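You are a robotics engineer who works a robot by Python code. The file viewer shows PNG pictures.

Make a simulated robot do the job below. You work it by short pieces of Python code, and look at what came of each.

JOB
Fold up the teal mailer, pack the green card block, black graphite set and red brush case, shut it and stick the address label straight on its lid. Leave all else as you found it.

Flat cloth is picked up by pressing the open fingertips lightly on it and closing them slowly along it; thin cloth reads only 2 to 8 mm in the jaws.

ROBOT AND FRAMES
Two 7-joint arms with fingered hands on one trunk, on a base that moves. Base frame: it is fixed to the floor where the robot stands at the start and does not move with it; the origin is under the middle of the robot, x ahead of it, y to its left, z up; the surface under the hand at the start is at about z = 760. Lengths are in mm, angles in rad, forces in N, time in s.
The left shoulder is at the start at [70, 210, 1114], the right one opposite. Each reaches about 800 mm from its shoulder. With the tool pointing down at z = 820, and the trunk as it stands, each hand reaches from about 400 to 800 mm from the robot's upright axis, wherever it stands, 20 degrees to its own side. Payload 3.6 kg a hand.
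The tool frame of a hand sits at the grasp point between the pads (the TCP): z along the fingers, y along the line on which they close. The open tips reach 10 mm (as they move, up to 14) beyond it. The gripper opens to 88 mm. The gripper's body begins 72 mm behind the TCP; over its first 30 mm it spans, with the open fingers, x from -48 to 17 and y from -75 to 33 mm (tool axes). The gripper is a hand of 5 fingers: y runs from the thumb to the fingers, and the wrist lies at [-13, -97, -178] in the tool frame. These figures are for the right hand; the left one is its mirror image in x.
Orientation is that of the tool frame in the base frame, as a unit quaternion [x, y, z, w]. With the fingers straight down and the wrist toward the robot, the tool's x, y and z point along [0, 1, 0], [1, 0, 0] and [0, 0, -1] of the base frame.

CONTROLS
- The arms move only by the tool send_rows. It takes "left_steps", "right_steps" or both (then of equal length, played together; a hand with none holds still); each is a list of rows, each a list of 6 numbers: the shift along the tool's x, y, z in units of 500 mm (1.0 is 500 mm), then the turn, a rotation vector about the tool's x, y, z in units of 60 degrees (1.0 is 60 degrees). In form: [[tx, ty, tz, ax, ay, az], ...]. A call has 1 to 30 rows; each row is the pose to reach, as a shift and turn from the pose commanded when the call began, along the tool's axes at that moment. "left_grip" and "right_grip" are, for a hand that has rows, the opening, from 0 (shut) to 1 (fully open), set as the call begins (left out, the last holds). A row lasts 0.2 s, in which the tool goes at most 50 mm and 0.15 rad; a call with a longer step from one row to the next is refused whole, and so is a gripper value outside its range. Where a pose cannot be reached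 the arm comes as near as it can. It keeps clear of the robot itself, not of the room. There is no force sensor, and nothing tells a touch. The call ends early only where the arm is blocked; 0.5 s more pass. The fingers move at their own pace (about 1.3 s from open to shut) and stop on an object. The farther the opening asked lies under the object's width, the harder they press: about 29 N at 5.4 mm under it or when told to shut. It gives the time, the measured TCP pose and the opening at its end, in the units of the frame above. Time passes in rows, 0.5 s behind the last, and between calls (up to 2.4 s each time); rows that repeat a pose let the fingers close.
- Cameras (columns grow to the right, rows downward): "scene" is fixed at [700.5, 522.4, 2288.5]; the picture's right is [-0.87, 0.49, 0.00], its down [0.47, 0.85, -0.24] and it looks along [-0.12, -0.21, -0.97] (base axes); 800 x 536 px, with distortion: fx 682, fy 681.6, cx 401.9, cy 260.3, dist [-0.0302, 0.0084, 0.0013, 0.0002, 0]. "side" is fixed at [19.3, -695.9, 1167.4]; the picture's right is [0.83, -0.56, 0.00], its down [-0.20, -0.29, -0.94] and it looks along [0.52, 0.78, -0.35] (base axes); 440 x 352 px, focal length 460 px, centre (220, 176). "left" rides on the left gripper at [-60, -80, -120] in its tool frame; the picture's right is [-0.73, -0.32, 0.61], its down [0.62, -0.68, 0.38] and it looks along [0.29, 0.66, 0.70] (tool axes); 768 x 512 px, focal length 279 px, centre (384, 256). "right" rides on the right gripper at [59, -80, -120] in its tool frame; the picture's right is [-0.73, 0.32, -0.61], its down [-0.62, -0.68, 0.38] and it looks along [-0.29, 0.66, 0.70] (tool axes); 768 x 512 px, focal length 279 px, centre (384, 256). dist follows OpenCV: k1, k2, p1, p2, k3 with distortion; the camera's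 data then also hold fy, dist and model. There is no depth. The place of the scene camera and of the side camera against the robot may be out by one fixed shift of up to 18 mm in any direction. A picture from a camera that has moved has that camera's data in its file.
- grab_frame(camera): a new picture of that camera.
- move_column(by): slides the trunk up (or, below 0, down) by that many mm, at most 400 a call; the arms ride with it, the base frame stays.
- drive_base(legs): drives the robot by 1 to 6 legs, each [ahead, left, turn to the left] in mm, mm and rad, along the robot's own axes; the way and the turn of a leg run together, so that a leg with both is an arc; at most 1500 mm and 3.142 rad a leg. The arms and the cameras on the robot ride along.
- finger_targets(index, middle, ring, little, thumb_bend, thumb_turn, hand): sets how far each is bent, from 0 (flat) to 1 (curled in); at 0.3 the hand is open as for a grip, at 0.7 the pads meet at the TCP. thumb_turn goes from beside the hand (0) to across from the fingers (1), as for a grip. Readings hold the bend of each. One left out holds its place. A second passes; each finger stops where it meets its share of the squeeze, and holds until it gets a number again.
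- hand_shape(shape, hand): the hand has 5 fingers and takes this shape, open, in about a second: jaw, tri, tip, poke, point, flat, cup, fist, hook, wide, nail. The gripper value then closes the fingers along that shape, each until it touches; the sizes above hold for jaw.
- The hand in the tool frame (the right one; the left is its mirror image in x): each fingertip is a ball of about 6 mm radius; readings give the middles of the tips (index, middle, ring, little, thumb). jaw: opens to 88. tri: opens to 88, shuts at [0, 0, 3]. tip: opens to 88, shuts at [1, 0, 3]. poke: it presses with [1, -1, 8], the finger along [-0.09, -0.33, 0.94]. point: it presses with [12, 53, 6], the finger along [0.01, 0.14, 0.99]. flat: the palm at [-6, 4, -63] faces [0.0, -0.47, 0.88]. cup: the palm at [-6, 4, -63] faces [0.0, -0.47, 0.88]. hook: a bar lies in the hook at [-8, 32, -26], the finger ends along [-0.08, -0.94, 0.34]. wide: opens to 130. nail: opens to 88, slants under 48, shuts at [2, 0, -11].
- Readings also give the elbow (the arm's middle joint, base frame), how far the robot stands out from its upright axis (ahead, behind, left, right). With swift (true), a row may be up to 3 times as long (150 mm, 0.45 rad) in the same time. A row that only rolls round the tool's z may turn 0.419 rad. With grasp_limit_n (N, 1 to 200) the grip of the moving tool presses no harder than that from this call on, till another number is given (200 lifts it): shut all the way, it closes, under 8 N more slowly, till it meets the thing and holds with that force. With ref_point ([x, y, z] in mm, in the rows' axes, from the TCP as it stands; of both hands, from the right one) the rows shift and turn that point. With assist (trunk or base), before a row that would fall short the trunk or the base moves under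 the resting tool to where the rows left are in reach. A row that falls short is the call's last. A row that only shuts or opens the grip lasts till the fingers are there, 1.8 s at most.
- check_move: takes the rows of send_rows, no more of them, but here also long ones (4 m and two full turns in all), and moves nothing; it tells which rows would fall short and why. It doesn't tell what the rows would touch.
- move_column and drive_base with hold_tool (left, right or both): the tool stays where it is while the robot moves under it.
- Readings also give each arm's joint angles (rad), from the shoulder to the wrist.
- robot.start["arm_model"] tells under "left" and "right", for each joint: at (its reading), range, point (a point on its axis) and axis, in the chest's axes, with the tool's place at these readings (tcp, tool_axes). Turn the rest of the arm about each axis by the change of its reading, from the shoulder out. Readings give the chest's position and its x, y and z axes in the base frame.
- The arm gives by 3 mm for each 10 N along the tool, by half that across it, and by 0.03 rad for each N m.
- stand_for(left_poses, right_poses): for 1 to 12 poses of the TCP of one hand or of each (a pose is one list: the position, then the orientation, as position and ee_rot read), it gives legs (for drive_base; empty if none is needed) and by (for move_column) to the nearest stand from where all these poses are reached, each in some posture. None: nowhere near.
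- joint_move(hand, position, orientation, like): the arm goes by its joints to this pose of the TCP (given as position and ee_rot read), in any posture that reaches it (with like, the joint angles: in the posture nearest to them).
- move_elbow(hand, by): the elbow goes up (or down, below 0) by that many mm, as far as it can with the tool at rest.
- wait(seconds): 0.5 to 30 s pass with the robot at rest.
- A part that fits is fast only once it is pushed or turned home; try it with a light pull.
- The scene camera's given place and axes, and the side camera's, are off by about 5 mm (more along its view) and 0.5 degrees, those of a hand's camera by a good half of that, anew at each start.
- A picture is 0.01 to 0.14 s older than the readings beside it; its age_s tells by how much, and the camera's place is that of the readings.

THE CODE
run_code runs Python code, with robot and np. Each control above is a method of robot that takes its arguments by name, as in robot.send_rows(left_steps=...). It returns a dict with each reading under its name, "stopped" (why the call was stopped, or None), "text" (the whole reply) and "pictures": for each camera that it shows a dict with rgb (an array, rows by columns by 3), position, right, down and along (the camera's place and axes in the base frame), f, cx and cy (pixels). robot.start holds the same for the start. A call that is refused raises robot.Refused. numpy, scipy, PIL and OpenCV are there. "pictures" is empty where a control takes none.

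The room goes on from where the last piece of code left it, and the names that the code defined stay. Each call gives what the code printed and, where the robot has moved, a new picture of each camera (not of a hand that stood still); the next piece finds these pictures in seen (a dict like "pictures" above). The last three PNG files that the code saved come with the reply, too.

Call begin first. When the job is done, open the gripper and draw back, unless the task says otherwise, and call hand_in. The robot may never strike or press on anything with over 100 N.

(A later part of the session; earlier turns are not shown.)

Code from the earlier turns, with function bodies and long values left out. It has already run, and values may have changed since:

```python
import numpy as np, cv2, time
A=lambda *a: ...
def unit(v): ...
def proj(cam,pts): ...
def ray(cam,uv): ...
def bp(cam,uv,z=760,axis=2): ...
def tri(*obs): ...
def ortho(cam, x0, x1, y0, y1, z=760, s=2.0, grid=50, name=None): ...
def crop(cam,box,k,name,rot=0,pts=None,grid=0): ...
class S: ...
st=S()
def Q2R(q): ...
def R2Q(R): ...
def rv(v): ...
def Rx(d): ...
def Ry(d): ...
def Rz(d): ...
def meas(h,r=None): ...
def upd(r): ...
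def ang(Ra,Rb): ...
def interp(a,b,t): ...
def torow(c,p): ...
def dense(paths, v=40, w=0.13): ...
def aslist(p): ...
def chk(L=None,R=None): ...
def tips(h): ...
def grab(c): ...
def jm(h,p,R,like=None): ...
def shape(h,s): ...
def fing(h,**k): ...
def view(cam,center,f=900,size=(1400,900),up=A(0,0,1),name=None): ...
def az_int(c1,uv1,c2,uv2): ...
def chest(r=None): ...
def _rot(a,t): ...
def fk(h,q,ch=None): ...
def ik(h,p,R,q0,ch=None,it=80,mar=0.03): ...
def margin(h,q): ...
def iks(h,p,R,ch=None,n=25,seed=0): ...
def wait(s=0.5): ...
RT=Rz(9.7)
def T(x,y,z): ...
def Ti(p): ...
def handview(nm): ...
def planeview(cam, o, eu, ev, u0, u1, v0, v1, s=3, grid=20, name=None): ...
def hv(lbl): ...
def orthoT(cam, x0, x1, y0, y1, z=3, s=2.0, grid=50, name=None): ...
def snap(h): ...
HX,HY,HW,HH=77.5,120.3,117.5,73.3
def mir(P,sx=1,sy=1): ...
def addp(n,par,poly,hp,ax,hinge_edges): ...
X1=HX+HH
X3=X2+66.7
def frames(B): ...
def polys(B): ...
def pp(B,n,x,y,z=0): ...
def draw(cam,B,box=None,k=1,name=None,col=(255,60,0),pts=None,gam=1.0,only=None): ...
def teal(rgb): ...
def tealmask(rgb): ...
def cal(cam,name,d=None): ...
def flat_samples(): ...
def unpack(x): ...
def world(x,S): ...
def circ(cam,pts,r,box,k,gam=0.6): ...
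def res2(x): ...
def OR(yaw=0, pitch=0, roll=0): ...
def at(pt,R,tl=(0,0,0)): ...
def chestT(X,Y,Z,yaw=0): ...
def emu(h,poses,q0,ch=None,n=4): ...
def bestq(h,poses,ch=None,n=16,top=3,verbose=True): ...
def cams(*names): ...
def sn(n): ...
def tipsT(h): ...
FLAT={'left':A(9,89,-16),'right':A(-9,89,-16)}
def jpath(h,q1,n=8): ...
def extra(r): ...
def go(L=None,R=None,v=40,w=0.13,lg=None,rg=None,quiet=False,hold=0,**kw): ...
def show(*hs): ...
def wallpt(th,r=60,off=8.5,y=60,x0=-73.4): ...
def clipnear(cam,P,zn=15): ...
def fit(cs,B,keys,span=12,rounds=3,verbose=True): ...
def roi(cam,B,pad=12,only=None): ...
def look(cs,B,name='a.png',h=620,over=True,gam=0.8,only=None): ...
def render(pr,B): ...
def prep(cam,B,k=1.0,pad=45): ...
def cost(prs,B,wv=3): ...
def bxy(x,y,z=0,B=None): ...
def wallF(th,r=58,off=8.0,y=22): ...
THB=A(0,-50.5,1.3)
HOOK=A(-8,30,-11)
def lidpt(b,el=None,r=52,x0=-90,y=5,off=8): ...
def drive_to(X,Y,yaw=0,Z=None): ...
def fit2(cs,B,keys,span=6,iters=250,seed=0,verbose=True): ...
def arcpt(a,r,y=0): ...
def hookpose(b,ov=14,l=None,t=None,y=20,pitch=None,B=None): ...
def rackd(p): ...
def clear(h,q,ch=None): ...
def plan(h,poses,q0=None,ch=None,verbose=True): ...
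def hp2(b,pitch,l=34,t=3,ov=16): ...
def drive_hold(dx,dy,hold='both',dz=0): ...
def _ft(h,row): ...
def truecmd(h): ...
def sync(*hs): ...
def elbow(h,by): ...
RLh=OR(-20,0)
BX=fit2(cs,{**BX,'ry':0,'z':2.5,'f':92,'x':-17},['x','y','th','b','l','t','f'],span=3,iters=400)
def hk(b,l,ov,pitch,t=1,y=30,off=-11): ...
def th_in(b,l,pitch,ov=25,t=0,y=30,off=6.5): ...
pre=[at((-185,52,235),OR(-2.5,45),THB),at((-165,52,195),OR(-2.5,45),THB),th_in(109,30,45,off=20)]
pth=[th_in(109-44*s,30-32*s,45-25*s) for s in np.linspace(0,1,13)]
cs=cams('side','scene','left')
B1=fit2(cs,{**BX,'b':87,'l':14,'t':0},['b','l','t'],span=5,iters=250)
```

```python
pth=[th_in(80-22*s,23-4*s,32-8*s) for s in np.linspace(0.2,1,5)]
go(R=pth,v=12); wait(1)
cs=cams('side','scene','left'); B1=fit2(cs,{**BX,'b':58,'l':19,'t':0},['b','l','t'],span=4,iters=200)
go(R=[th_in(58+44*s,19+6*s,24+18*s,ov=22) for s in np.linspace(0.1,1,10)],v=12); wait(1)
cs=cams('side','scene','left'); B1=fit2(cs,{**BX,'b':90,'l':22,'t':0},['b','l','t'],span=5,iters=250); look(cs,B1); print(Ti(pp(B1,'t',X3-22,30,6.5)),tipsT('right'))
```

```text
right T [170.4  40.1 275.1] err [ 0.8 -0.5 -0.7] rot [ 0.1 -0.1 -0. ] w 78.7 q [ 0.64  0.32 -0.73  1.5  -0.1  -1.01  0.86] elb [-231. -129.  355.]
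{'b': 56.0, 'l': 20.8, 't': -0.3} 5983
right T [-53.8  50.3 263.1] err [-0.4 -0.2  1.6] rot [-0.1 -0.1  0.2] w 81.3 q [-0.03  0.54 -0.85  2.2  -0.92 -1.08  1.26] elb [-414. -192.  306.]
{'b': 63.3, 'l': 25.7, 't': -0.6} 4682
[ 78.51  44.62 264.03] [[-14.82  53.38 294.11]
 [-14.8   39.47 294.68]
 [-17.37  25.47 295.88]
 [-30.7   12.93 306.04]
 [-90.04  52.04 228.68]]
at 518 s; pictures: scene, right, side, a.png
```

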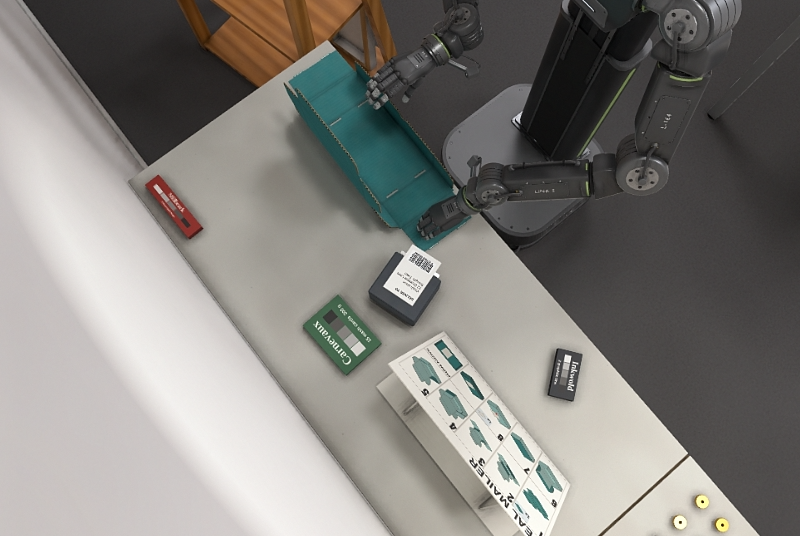

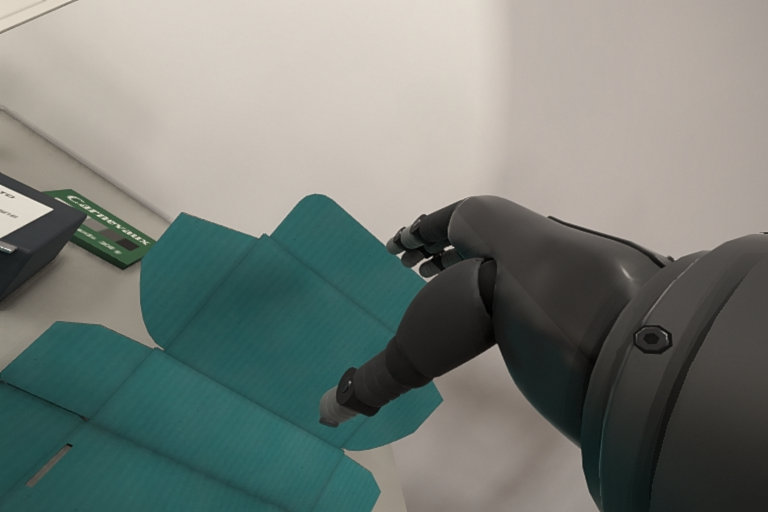

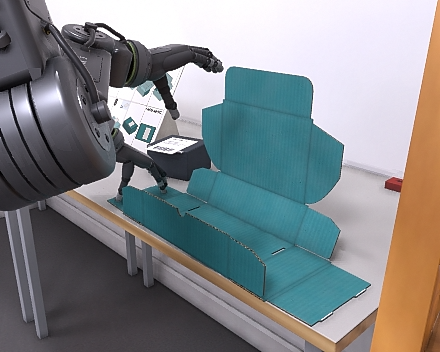

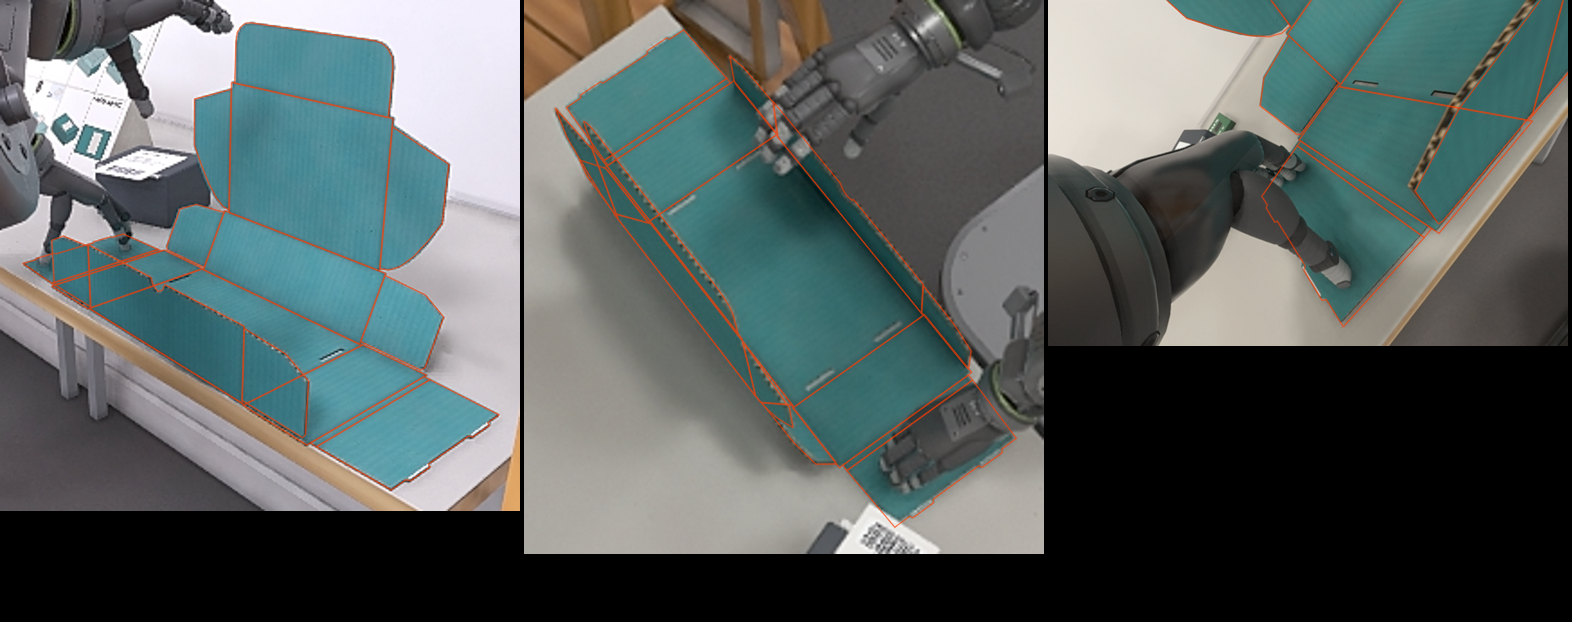

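```python
MIDR=A(-9,50,3)
def fi_out(b,l,pitch,ov=20,t=0,y=30,off=-8.5): return at(Ti(pp({**BX,'b':b,'l':l,'t':t},'t',X3-ov,y,off)),OR(BX['th'],pitch),MIDR)
go(R=[at((-10,42,330),OR(-2.5,25),MIDR),at((115,42,315),OR(-2.5,15),MIDR),fi_out(63,26,15,off=-25)],v=25)
go(R=[fi_out(63+45*s,27+11*s,15+20*min(1,s*1.6)) for s in np.linspace(0,1,12)],v=12); wait(1)
cs=cams('side','scene','left'); B1=fit2(cs,{**BX,'b':108,'l':38,'t':0},['b','l','t'],span=4,iters=200)
go(R=[fi_out(108-32*s,38-12*s,35-10*s,ov=17) for s in np.linspace(0.1,1,8)],v=12); wait(1)
cs=cams('side','scene','left'); B1=fit2(cs,{**BX,'b':88,'l':27,'t':0},['b','l','t'],span=5,iters=250); look(cs,B1); print(Ti(pp(B1,'t',X3-17,30,-8.5)),tipsT('right'))
```

```text
right T [ 60.4  54.8 254.3] err [-0.8  0.4 -0.9] rot [-0.  -0.1 -0.1] w 81.3 q [ 0.3   0.19 -0.5   1.87 -0.18 -1.27  0.6 ] elb [-312.  -97.  297.]
right T [-175.7   64.4  164.1] err [ 0.2 -0.5  0.4] rot [ 0.2  0.  -0.1] w 80.4 q [-0.57  0.34 -0.67  2.09 -1.37 -0.79  1.43] elb [-566. -135.  320.]
{'b': 110.2, 'l': 35.6, 't': -0.0} 3307
right T [-14.1  57.5 254. ] err [-0.4 -0.2  0.5] rot [-0.  -0.1 -0. ] w 81.0 q [ 0.01  0.25 -0.56  2.13 -0.46 -1.14  0.71] elb [-402. -112.  277.]
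{'b': 84.6, 'l': 30.1, 't': -0.4} 3396
[-21.13  49.03 261.52] [[ 32.13  60.44 273.06]
 [ 31.89  46.24 272.91]
 [ 29.7   32.22 274.61]
 [ 19.84  19.55 288.05]
 [-58.76  60.19 231.37]]
at 539 s; pictures: scene, right, left, side, a.png
```

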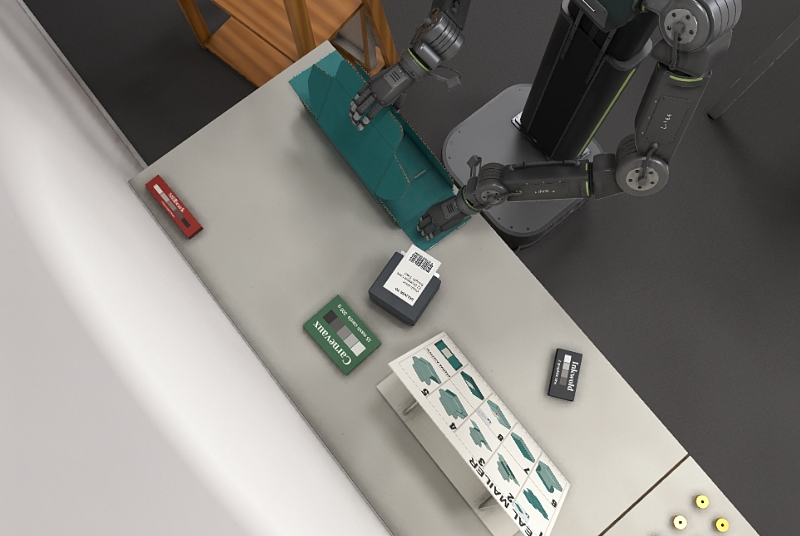

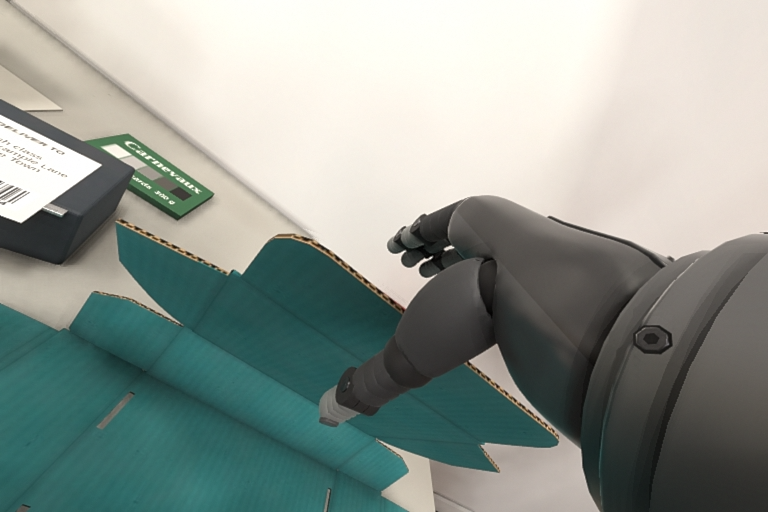

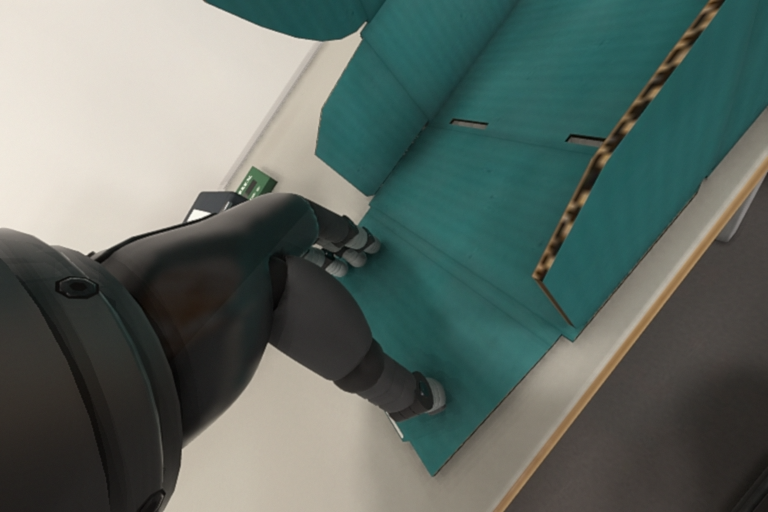

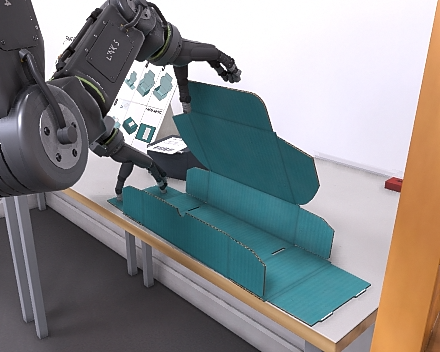

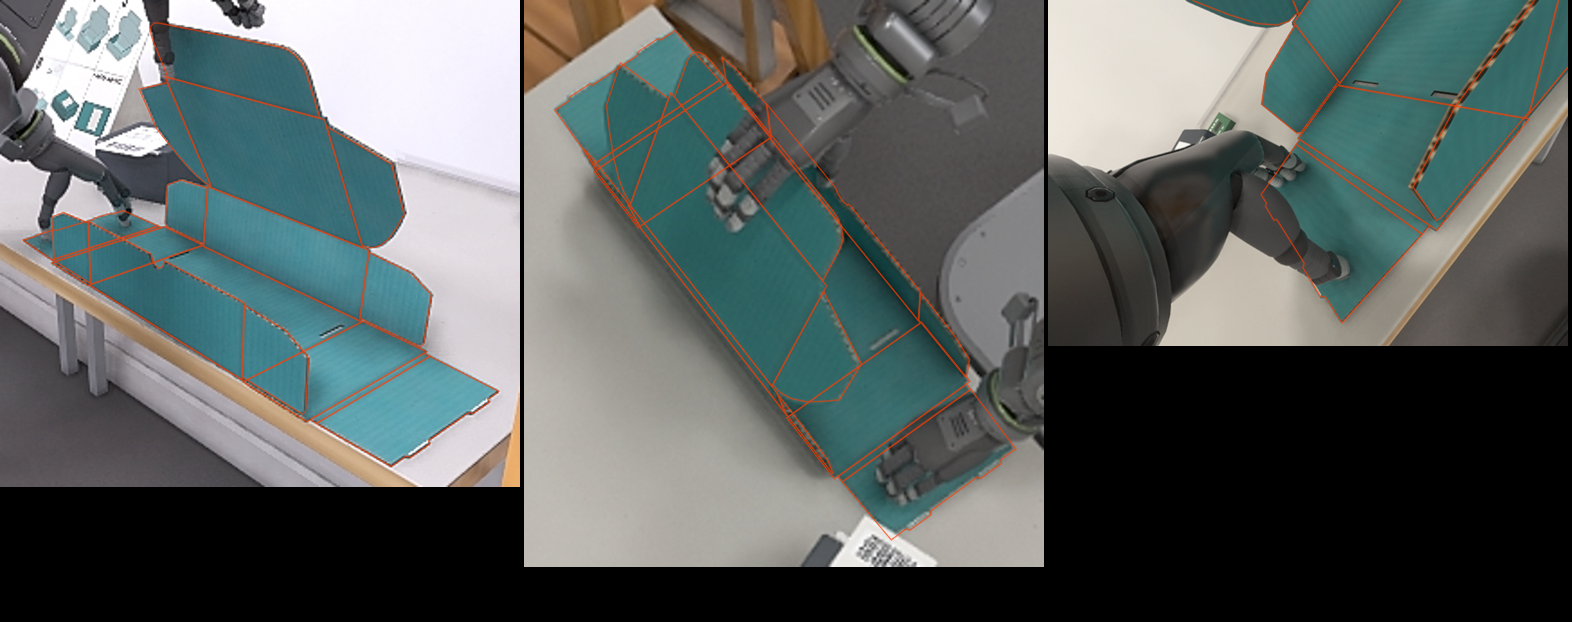

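```python
go(R=[fi_out(84+41*s,30+10*s,27+8*min(1,s*2)-12*max(0,s-0.5)*2,ov=17+25*max(0,s-0.4),y=10) for s in np.linspace(0,1,12)],v=12); wait()
go(L=[at(bxy(-17,238,40),RLh),at(bxy(-17,250,150),RLh)],v=20)
cs=cams('side','scene'); B1=fit2(cs,{**BX,'b':125,'l':40,'t':0},['x','y','th','b','l','t'],span=3,iters=250); look(cs,B1)
BX.update({k:B1[k] for k in ('x','y','th')})
shape('left','poke'); wait(1); print(st.last['left_fingertips'])
POKE={'left':A(-2,1,2.7),'right':A(2,1,2.7)}
def bw(b,r=61,y=85,off=-8.5): return Ti(pp({**BX,'b':b},'b',HX+r,y,off))
RLp=OR(-75,5)
lp=[at(bw(124)+A(0,30,100),RLp,POKE['left']),at(bw(124)+A(6,0,20),RLp,POKE['left']),at(bw(124),RLp,POKE['left']),at(bw(146),RLp,POKE['left'])]
print(chk(L=lp).split('fingertips')[0]); plan('left',lp);
```

```text
right T [-220.8   45.6  101.5] err [-2.1 -1.2 -0.6] rot [ 0.1 -0.3 -0. ] w 81.7 q [-0.67  0.32 -0.58  2.01 -1.22 -0.7   1.38] elb [-593. -131.  332.]
left T [-39.1 269.9 151.4] err [-2.5  0.   1.4] rot [ 0.1  0.1 -0.2] w 82.3 q [ 0.33  0.64 -0.87  1.92  0.29 -1.07  0.64] elb [-323.  531.  340.]
{'x': -31.0, 'y': 19.6, 'th': -2.5, 'b': 123.5, 'l': 41.5, 't': 1.6} 3107
[[-2.2, 1.2, 3.5], [7.3, -2.9, -40.1], [21.1, -5.5, -46.8], [30.7, -6.7, -52.0], [-5.0, -2.0, -35.1]]
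every row is in reach
left 
left err 0.0/0.0 margins [1.56 0.48 1.36 0.66 1.4  0.42 1.93] rack 999 end q [ 0.7   0.1  -1.19  0.82  1.43 -0.63 -1.04] elb [-218.  372.  351.]
at 555 s; pictures: scene, right, left, side, a.png
```

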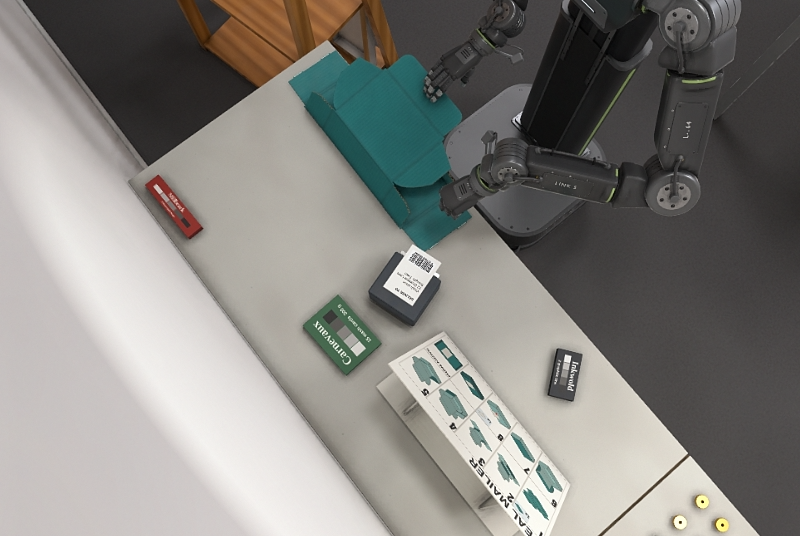

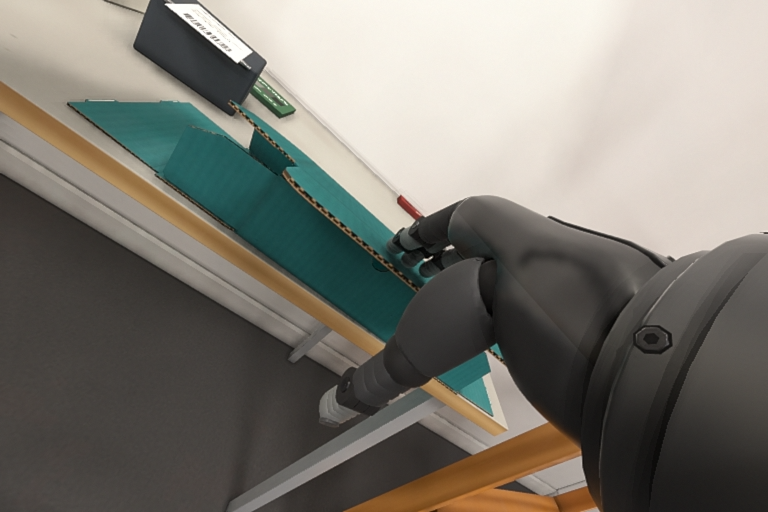

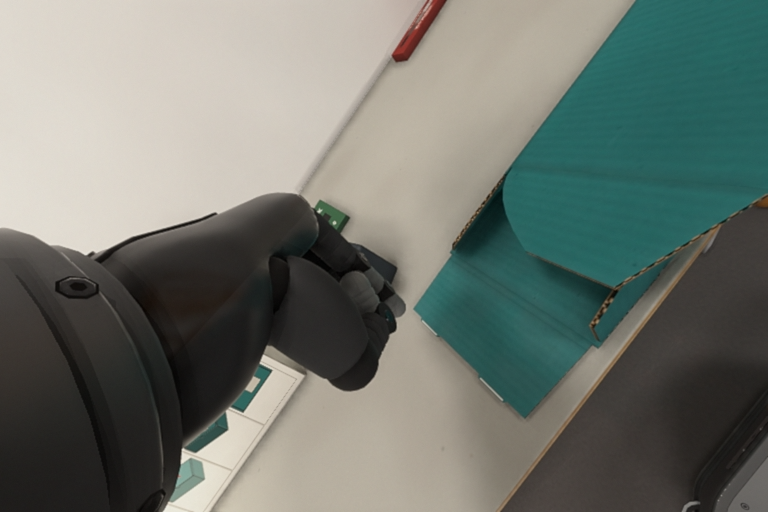

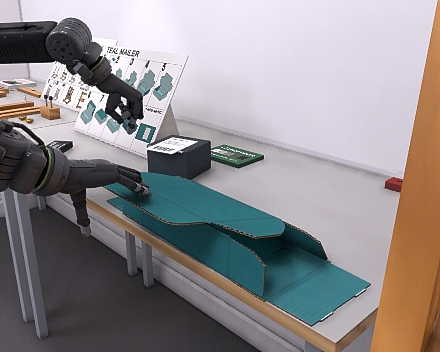

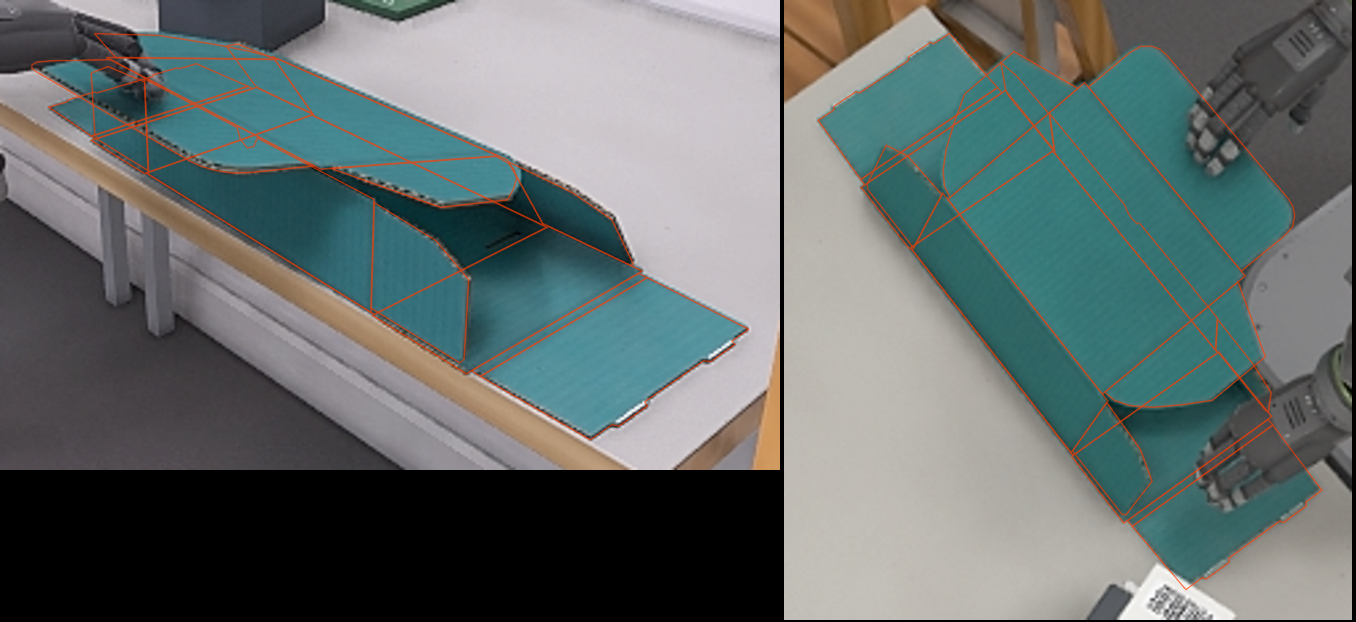

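```python
def lw(b,l,s=7,y=75,off=-8.0): return Ti(pp({**BX,'b':b,'l':l},'l',X1+s,y,off))
go(L=[at(lw(124,41)+A(0,40,110),RLp,POKE['left']),at(lw(124,41)+A(0,0,18),RLp,POKE['left'])],v=30)
go(L=[at(lw(124,41),RLp,POKE['left']),at(lw(128,36),RLp,POKE['left'])],v=5)
p,R=st.cmd['right']
go(R=[(p+RT@A(5,0,25),R),(p+RT@A(15,0,65),R),(p+RT@A(-25,0,90),R)],v=10); wait()
cs=cams('side','scene'); B1=fit2(cs,{**BX,'b':128,'l':30,'t':0},['x','y','th','b','l','t'],span=3,iters=250); look(cs,B1); print(Ti(pp(B1,'t',X3,0)),tipsT('right'))
```

```text
left T [ 7.1 95.7 94.7] err [1.4 0.8 1.3] rot [-0.2  0.3  0. ] w 0.1 q [ 0.71  0.18 -1.16  1.07  1.24 -0.72 -0.77] elb [-215.  398.  358.]
left T [ 1.5 95.3 73.4] err [-0.3  0.3  0.9] rot [-0.3  0.1  0. ] w 0.1 q [ 0.68  0.15 -1.16  1.    1.26 -0.68 -0.84] elb [-221.  385.  349.]
right T [-245.2   46.6  192.2] err [-1.5 -0.2  0.1] rot [ 0.1 -0.1 -0.1] w 81.9 q [-0.82  0.38 -0.63  2.37 -1.13 -0.84  1.14] elb [-622. -152.  364.]
{'x': -31.5, 'y': 19.8, 'th': -2.3, 'b': 127.9, 'l': 31.2, 't': 0.6} 3288
[-202.77   26.65  137.22] [[-197.79   49.71  209.09]
 [-196.59   35.84  209.1 ]
 [-200.21   21.49  210.65]
 [-209.6     8.8   224.4 ]
 [-290.24   48.43  171.33]]
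at 566 s; pictures: scene, right, left, side, a.png
```

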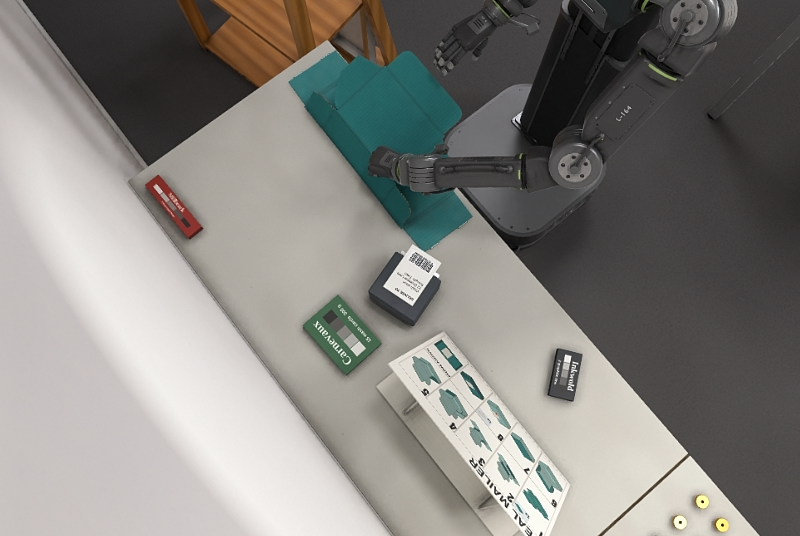

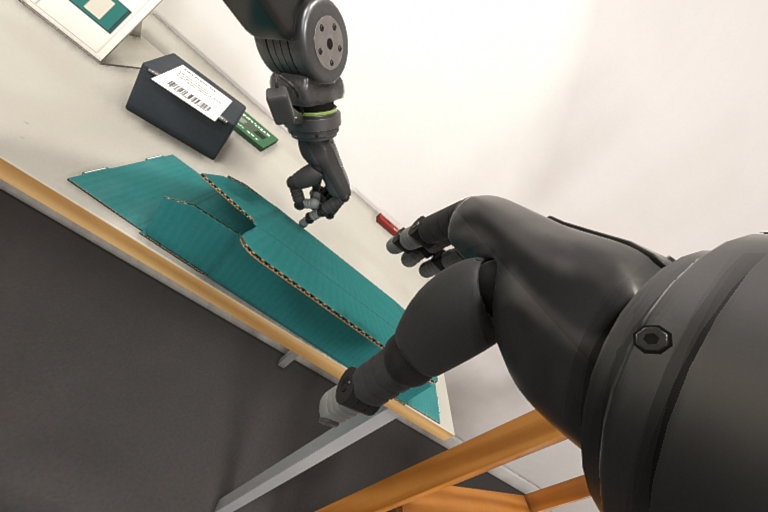

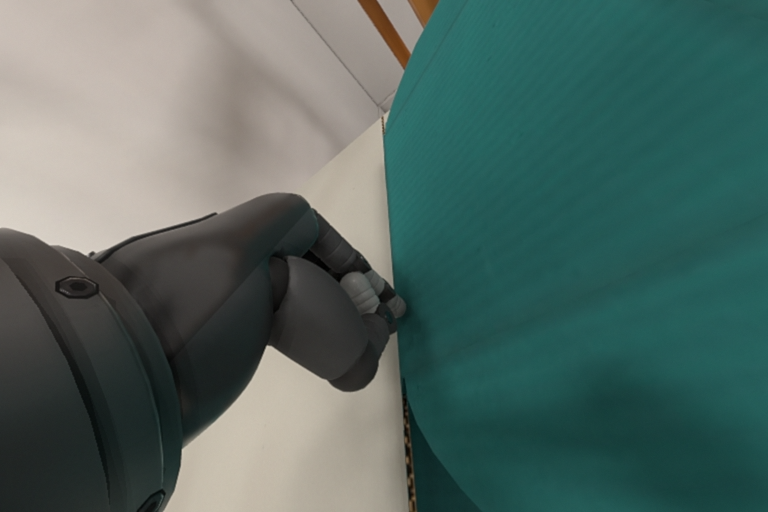

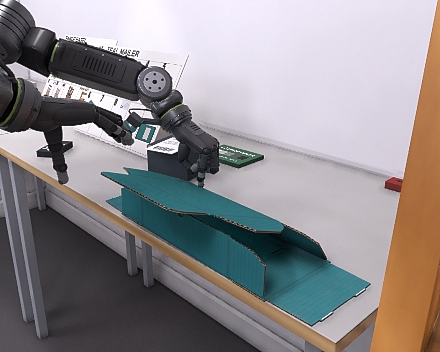

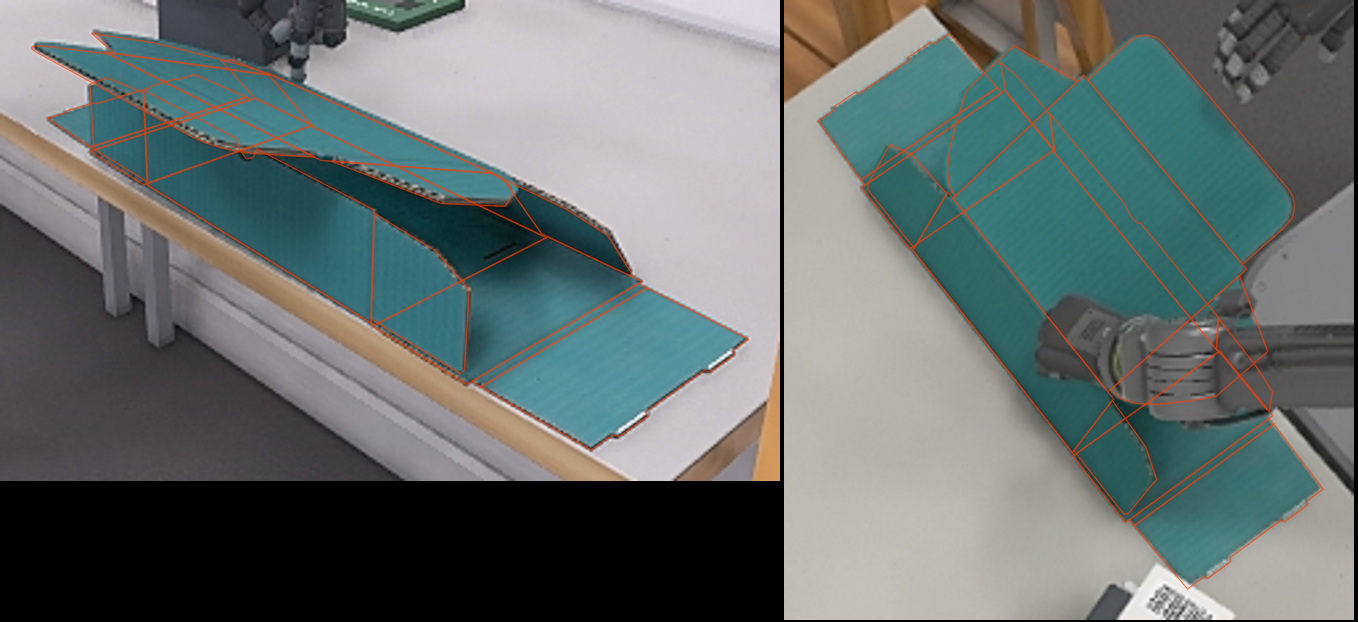

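```python
BX.update({k:B1[k] for k in ('x','y','th')})
def under(b,l,pitch,tl,ov=28,y=-20,off=6.5,yaw=0): return at(Ti(pp({**BX,'b':b,'l':l,'t':0},'t',X3-ov,y,off)),OR(yaw,pitch),tl)
for yaw in (0,20,35):
  pa=[at((-250,10,150),OR(yaw,55),THB),at((-225,10,100),OR(yaw,68),THB),under(128,31,68,THB,off=14,yaw=yaw),under(146,2,62,THB,yaw=yaw),under(146,-12,55,THB,yaw=yaw)]
  print('thumb',yaw,chk(R=pa).split('fingertips')[0]); plan('right',pa)
  pb=[at((-225,0,200),OR(yaw,20),FLAT['right']),at((-225,0,100),OR(yaw,20),FLAT['right']),under(128,31,20,FLAT['right'],off=18,yaw=yaw),under(146,2,20,FLAT['right'],yaw=yaw),under(146,-12,20,FLAT['right'],yaw=yaw)]
  print('flat',yaw,chk(R=pb).split('fingertips')[0]); plan('right',pb)
```

```text
thumb 0 every row is in reach
right 
right err 0.0/0.0 margins [0.29 0.79 1.85 0.24 0.55 0.21 0.56] rack 249 end q [-0.58  0.39 -0.45  2.06 -1.87 -0.61  1.96] elb [-562. -158.  324.]
flat 0 every row is in reach
right 
right err 0.0/0.0 margins [0.16 0.79 2.02 0.21 1.35 0.68 1.24] rack 285 end q [-0.75  0.44 -0.5   2.2  -0.98 -0.7   1.19] elb [-601. -171.  355.]
thumb 20 every row is in reach
right 
right err 0.0/0.0 margins [0.31 0.87 1.75 0.2  0.44 0.3  0.32] rack 181 end q [-0.49  0.7  -0.52  2.05 -2.   -0.49  2.32] elb [-519. -238.  352.]
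flat 20 every row is in reach
right 
right err 0.0/0.0 margins [0.12 0.97 2.05 0.14 1.15 0.74 1.05] rack 190 end q [-0.68  0.83 -0.51  2.2  -0.82 -0.49  1.26] elb [-545. -270.  395.]
thumb 35 every row is in reach
right 
right err 0.0/0.0 margins [0.31 0.89 1.65 0.18 0.31 0.32 0.08] rack 118 end q [-0.31  0.92 -0.68  2.   -2.22 -0.5   2.71] elb [-468. -286.  382.]
flat 35 every row is in reach
right 
right err 0.0/0.0 margins [0.08 0.81 2.01 0.13 0.79 0.69 0.75] rack 196 end q [-0.81  0.47 -0.01  2.14 -2.07  0.43  2.25] elb [-604. -192.  370.]
at 569 s; pictures: scene, side
```

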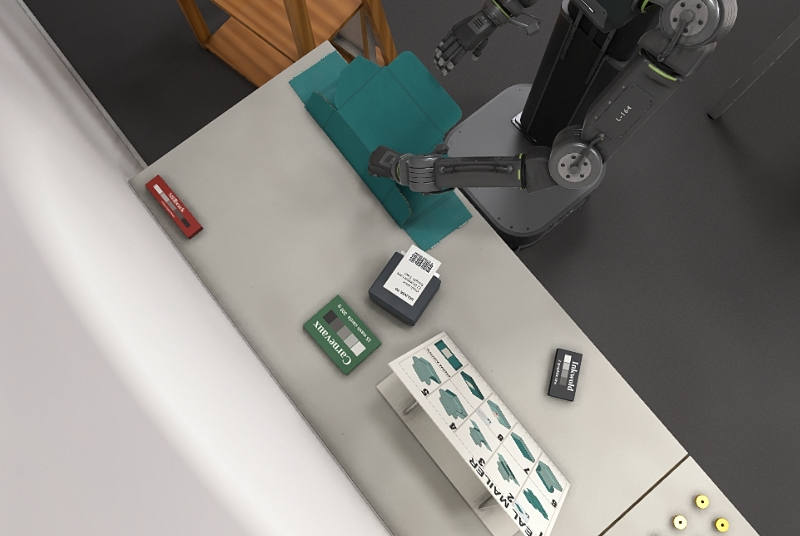

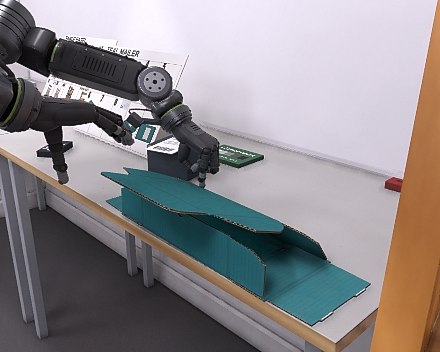

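```python
go(R=[at((-255,5,150),OR(0,55),THB),at((-228,5,100),OR(0,68),THB),under(128,31,68,THB,off=14)],v=15)
S_=np.linspace(0,1,8)
go(L=[at(lw(128+16*s,31-27*s),RLp,POKE['left']) for s in S_],R=[under(128+16*s,31-27*s,68-6*s,THB,off=14-6*min(1,3*s)) for s in S_],v=5); wait()
cs=cams('side','scene'); B1=fit2(cs,{**BX,'b':144,'l':4,'t':0},['x','y','th','b','l','t'],span=3,iters=250); look(cs,B1)
```

```text
right T [-164.9    6.1  162.3] err [-0.5  0.3 -0.3] rot [ 0.1 -0.1 -0.1] w 81.9 q [-0.45  0.47 -0.71  1.66 -2.23 -1.13  2.39] elb [-529. -173.  317.]
left T [-8.8 94.7 63.7] err [ 1.6 -1.   5. ] rot [-0.5  0.   0.1] w 0.1 q [ 0.65  0.16 -1.16  1.    1.26 -0.66 -0.85] elb [-230.  391.  346.]
right T [-157.3    6.   184.2] err [-0.6  0.3 -0.4] rot [ 0.2 -0.2 -0. ] w 84.4 q [-0.51  0.5  -0.65  1.85 -2.09 -0.96  2.24] elb [-544. -184.  327.]
{'x': -32.1, 'y': 19.6, 'th': -2.2, 'b': 139.7, 'l': 7.3, 't': 0.6} 3163
at 578 s; pictures: scene, right, left, side, a.png
```

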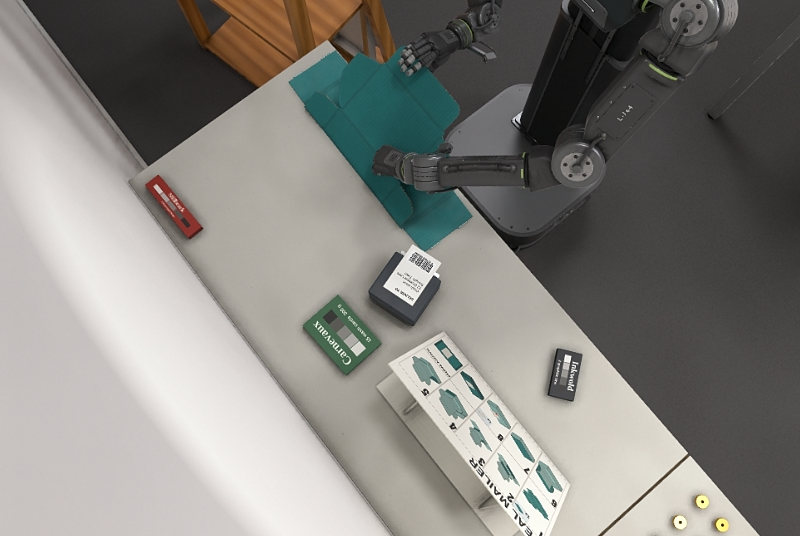

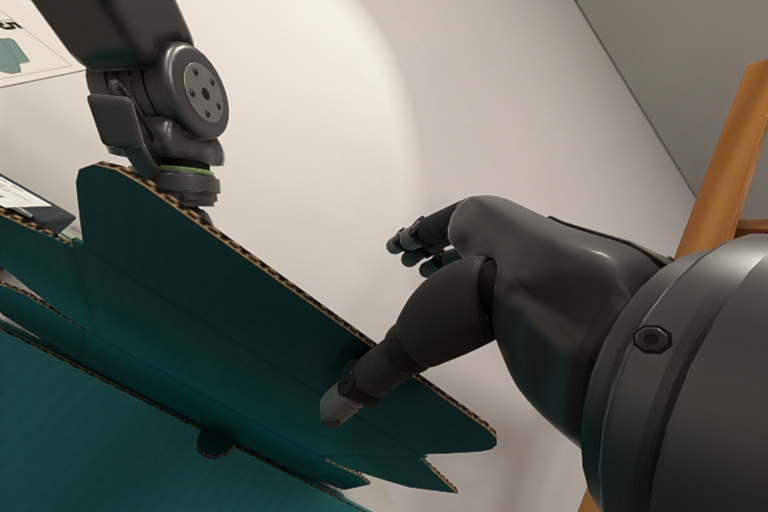

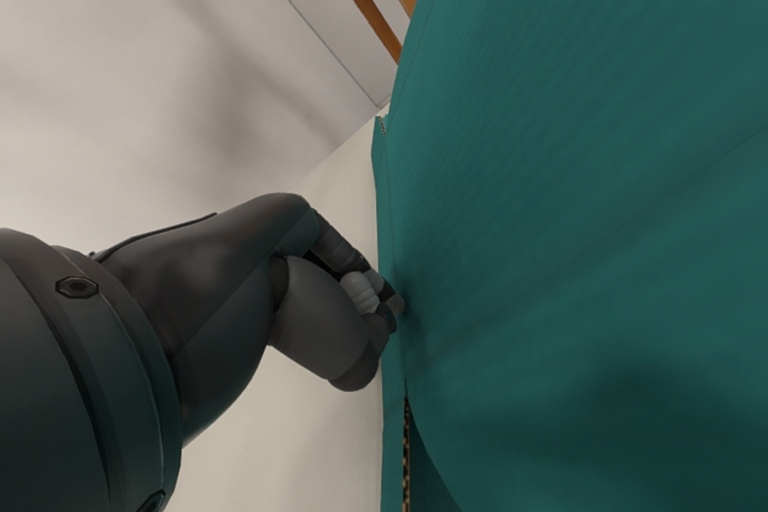

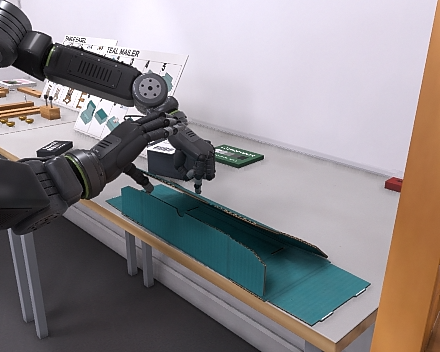

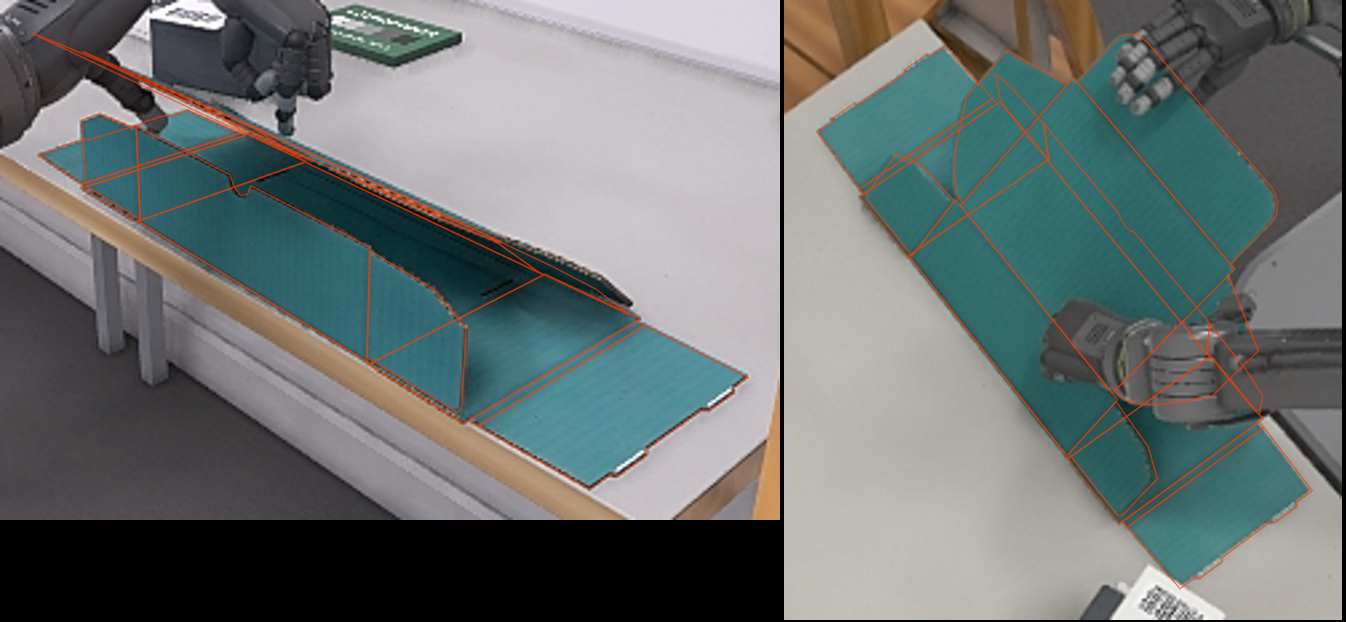

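```python
go(L=at(lw(138,4),RLp,POKE['left']),v=3)
go(L=at(lw(138,-3),RLp,POKE['left']),R=[under(138,l,62+(l-8)*0.5,THB,off=7) for l in (5,0,-5,-10)],v=6); wait()
show()
cs=cams('side','scene','left'); B1=fit2(cs,{**BX,'b':136,'l':-6,'t':0},['x','y','th','b','l','t','ebl','ebr'],span=3,iters=400); look(cs,B1)
```

```text
left T [-4.7 95.7 65.1] err [-0.3  0.1  0.3] rot [-0.3  0.1  0. ] w 0.1 q [ 0.67  0.15 -1.16  0.99  1.26 -0.67 -0.86] elb [-225.  389.  344.]
left T [-1.5 94.7 67.5] err [ 1.7 -0.8  2.7] rot [-0.3  0.   0.1] w 0.1 q [ 0.67  0.14 -1.15  0.98  1.27 -0.67 -0.87] elb [-223.  385.  346.]
right T [-101.6    3.2  237.9] err [ 0.7 -0.6 -0.1] rot [-0.1 -0.3 -0.1] w 84.5 q [-0.52  0.41 -0.44  2.13 -1.61 -0.58  1.73] elb [-547. -161.  321.]
left T [-1.7 94.6 67.3] err [ 1.5 -0.8  2.5] rot [-0.3  0.1  0.1] w 0.1 q [ 0.67  0.14 -1.15  0.98  1.27 -0.67 -0.87] elb [-223.  385.  346.]
right T [-101.6    3.2  237.9] err [ 0.7 -0.6 -0.1] rot [-0.1 -0.3 -0.1] w 84.5 q [-0.52  0.41 -0.44  2.13 -1.62 -0.58  1.74] elb [-547. -161.  321.]
{'x': -33.0, 'y': 19.1, 'th': -1.6, 'b': 136.6, 'l': -8.8, 't': -1.3, 'ebl': -2.8, 'ebr': -1.1} 5820
at 583 s; pictures: scene, right, left, side, a.png
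```

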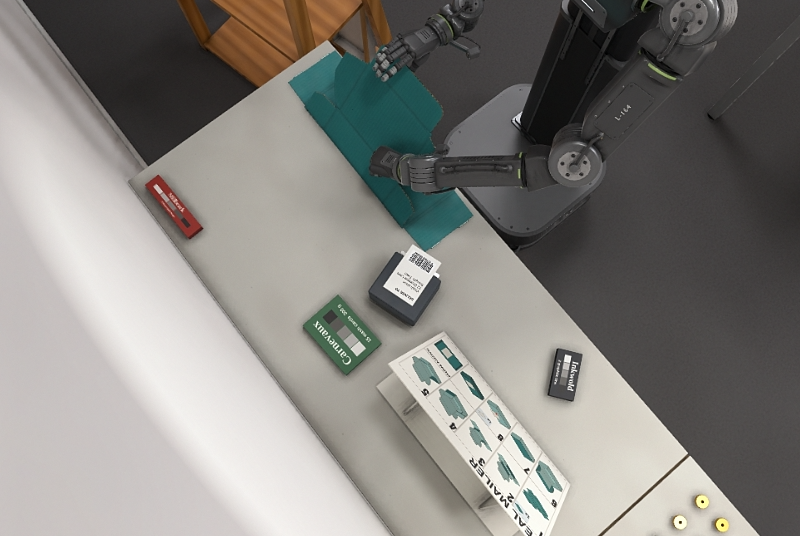

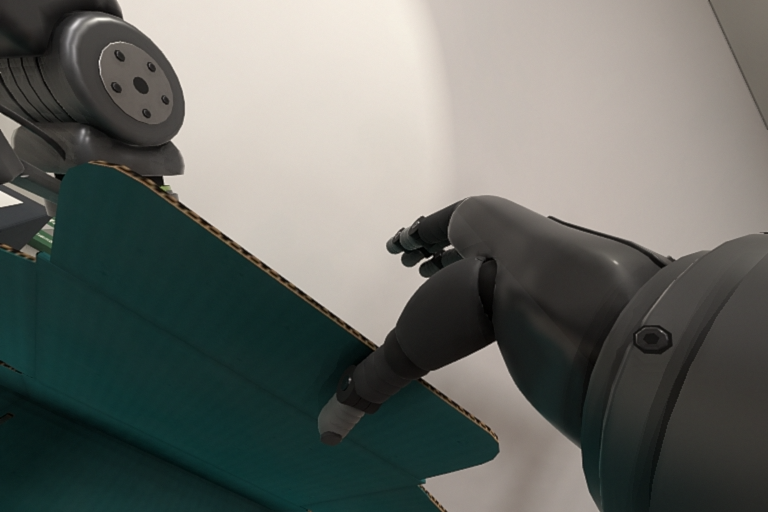

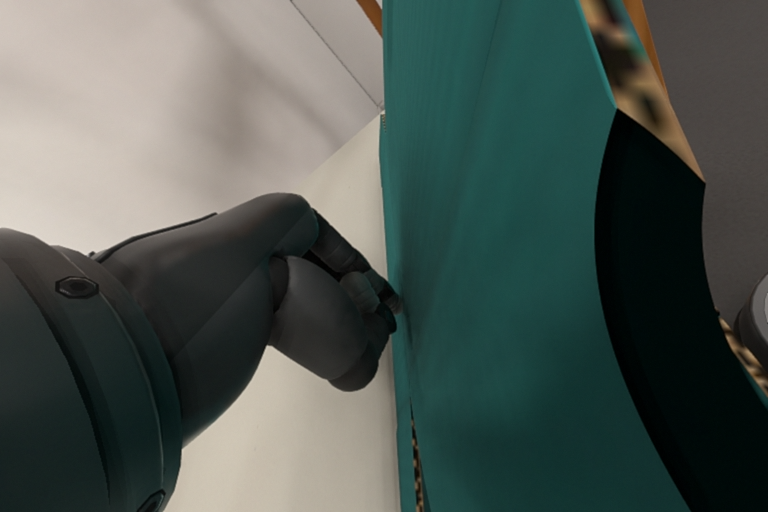

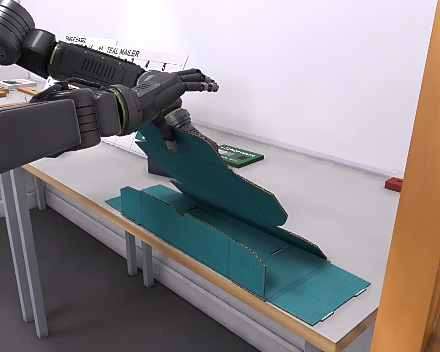

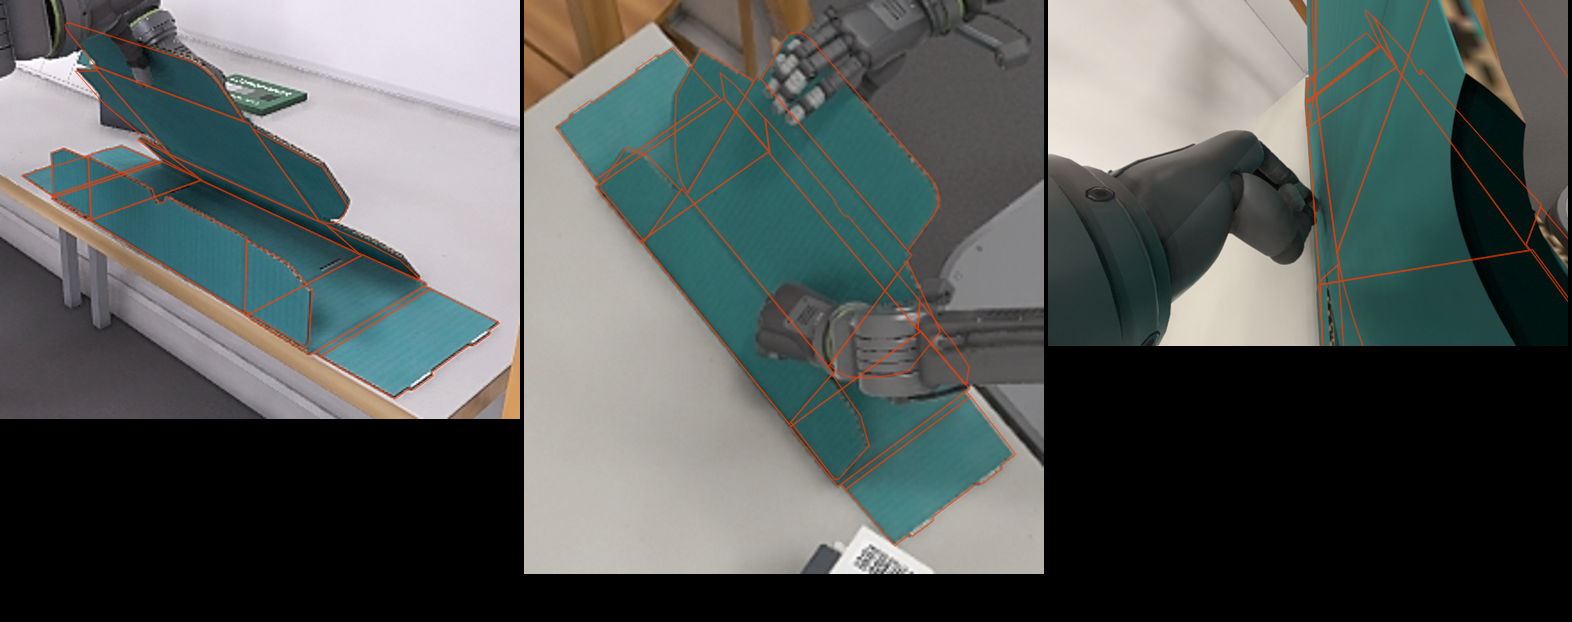

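```python
BX.update({k:B1[k] for k in ('x','y','th')})
go(R=[under(138,l,62+(l-8)*0.5,THB,off=7) for l in (-5,0,5,10,14)],v=8,quiet=True)
RLq=RT@Ry(22)@RT.T@OR(-85,5)
go(L=at(lw(135,0,s=3),RLq,POKE['left']),v=5,w=0.06)
cs=cams('side','scene'); B1=fit2(cs,{**BX,'b':134,'l':6,'t':0},['b','l','t'],span=3,iters=150)
go(R=at((-265,5,120),OR(0,60),THB),v=15,quiet=True)
go(L=[at(lw(b,5,s=1),RLq,POKE['left']) for b in range(130,99,-5)],v=5); wait()
cs=cams('side','scene'); B1=fit2(cs,{**BX,'b':110,'l':6,'t':0},['x','y','th','b','l','t'],span=4,iters=300); look(cs,B1)
```

```text
Traceback (most recent call last):
  File "code76", line 5, in <module>
    go(L=at(lw(135,0,s=3),RLq,POKE['left']),v=5,w=0.06)
    ~~^^^^^^^^^^^^^^^^^^^^^^^^^^^^^^^^^^^^^^^^^^^^^^^^^
  File "code25", line 20, in go
    raise RuntimeError('not sent (rows %d..%d of %d): '%(i,j,N)+c.split('fingertips at')[0])
RuntimeError: not sent (rows 0..8 of 8): left hand would fall short: row 7, 8 (row 7: the arm is stretched; short by 4.0 mm and 0.087 rad; the last pose is in reach with the trunk moved by -150.0 mm; with assist the robot looks for a place from which the rows are in reach)
left
at 586 s; pictures: scene, right, side
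```

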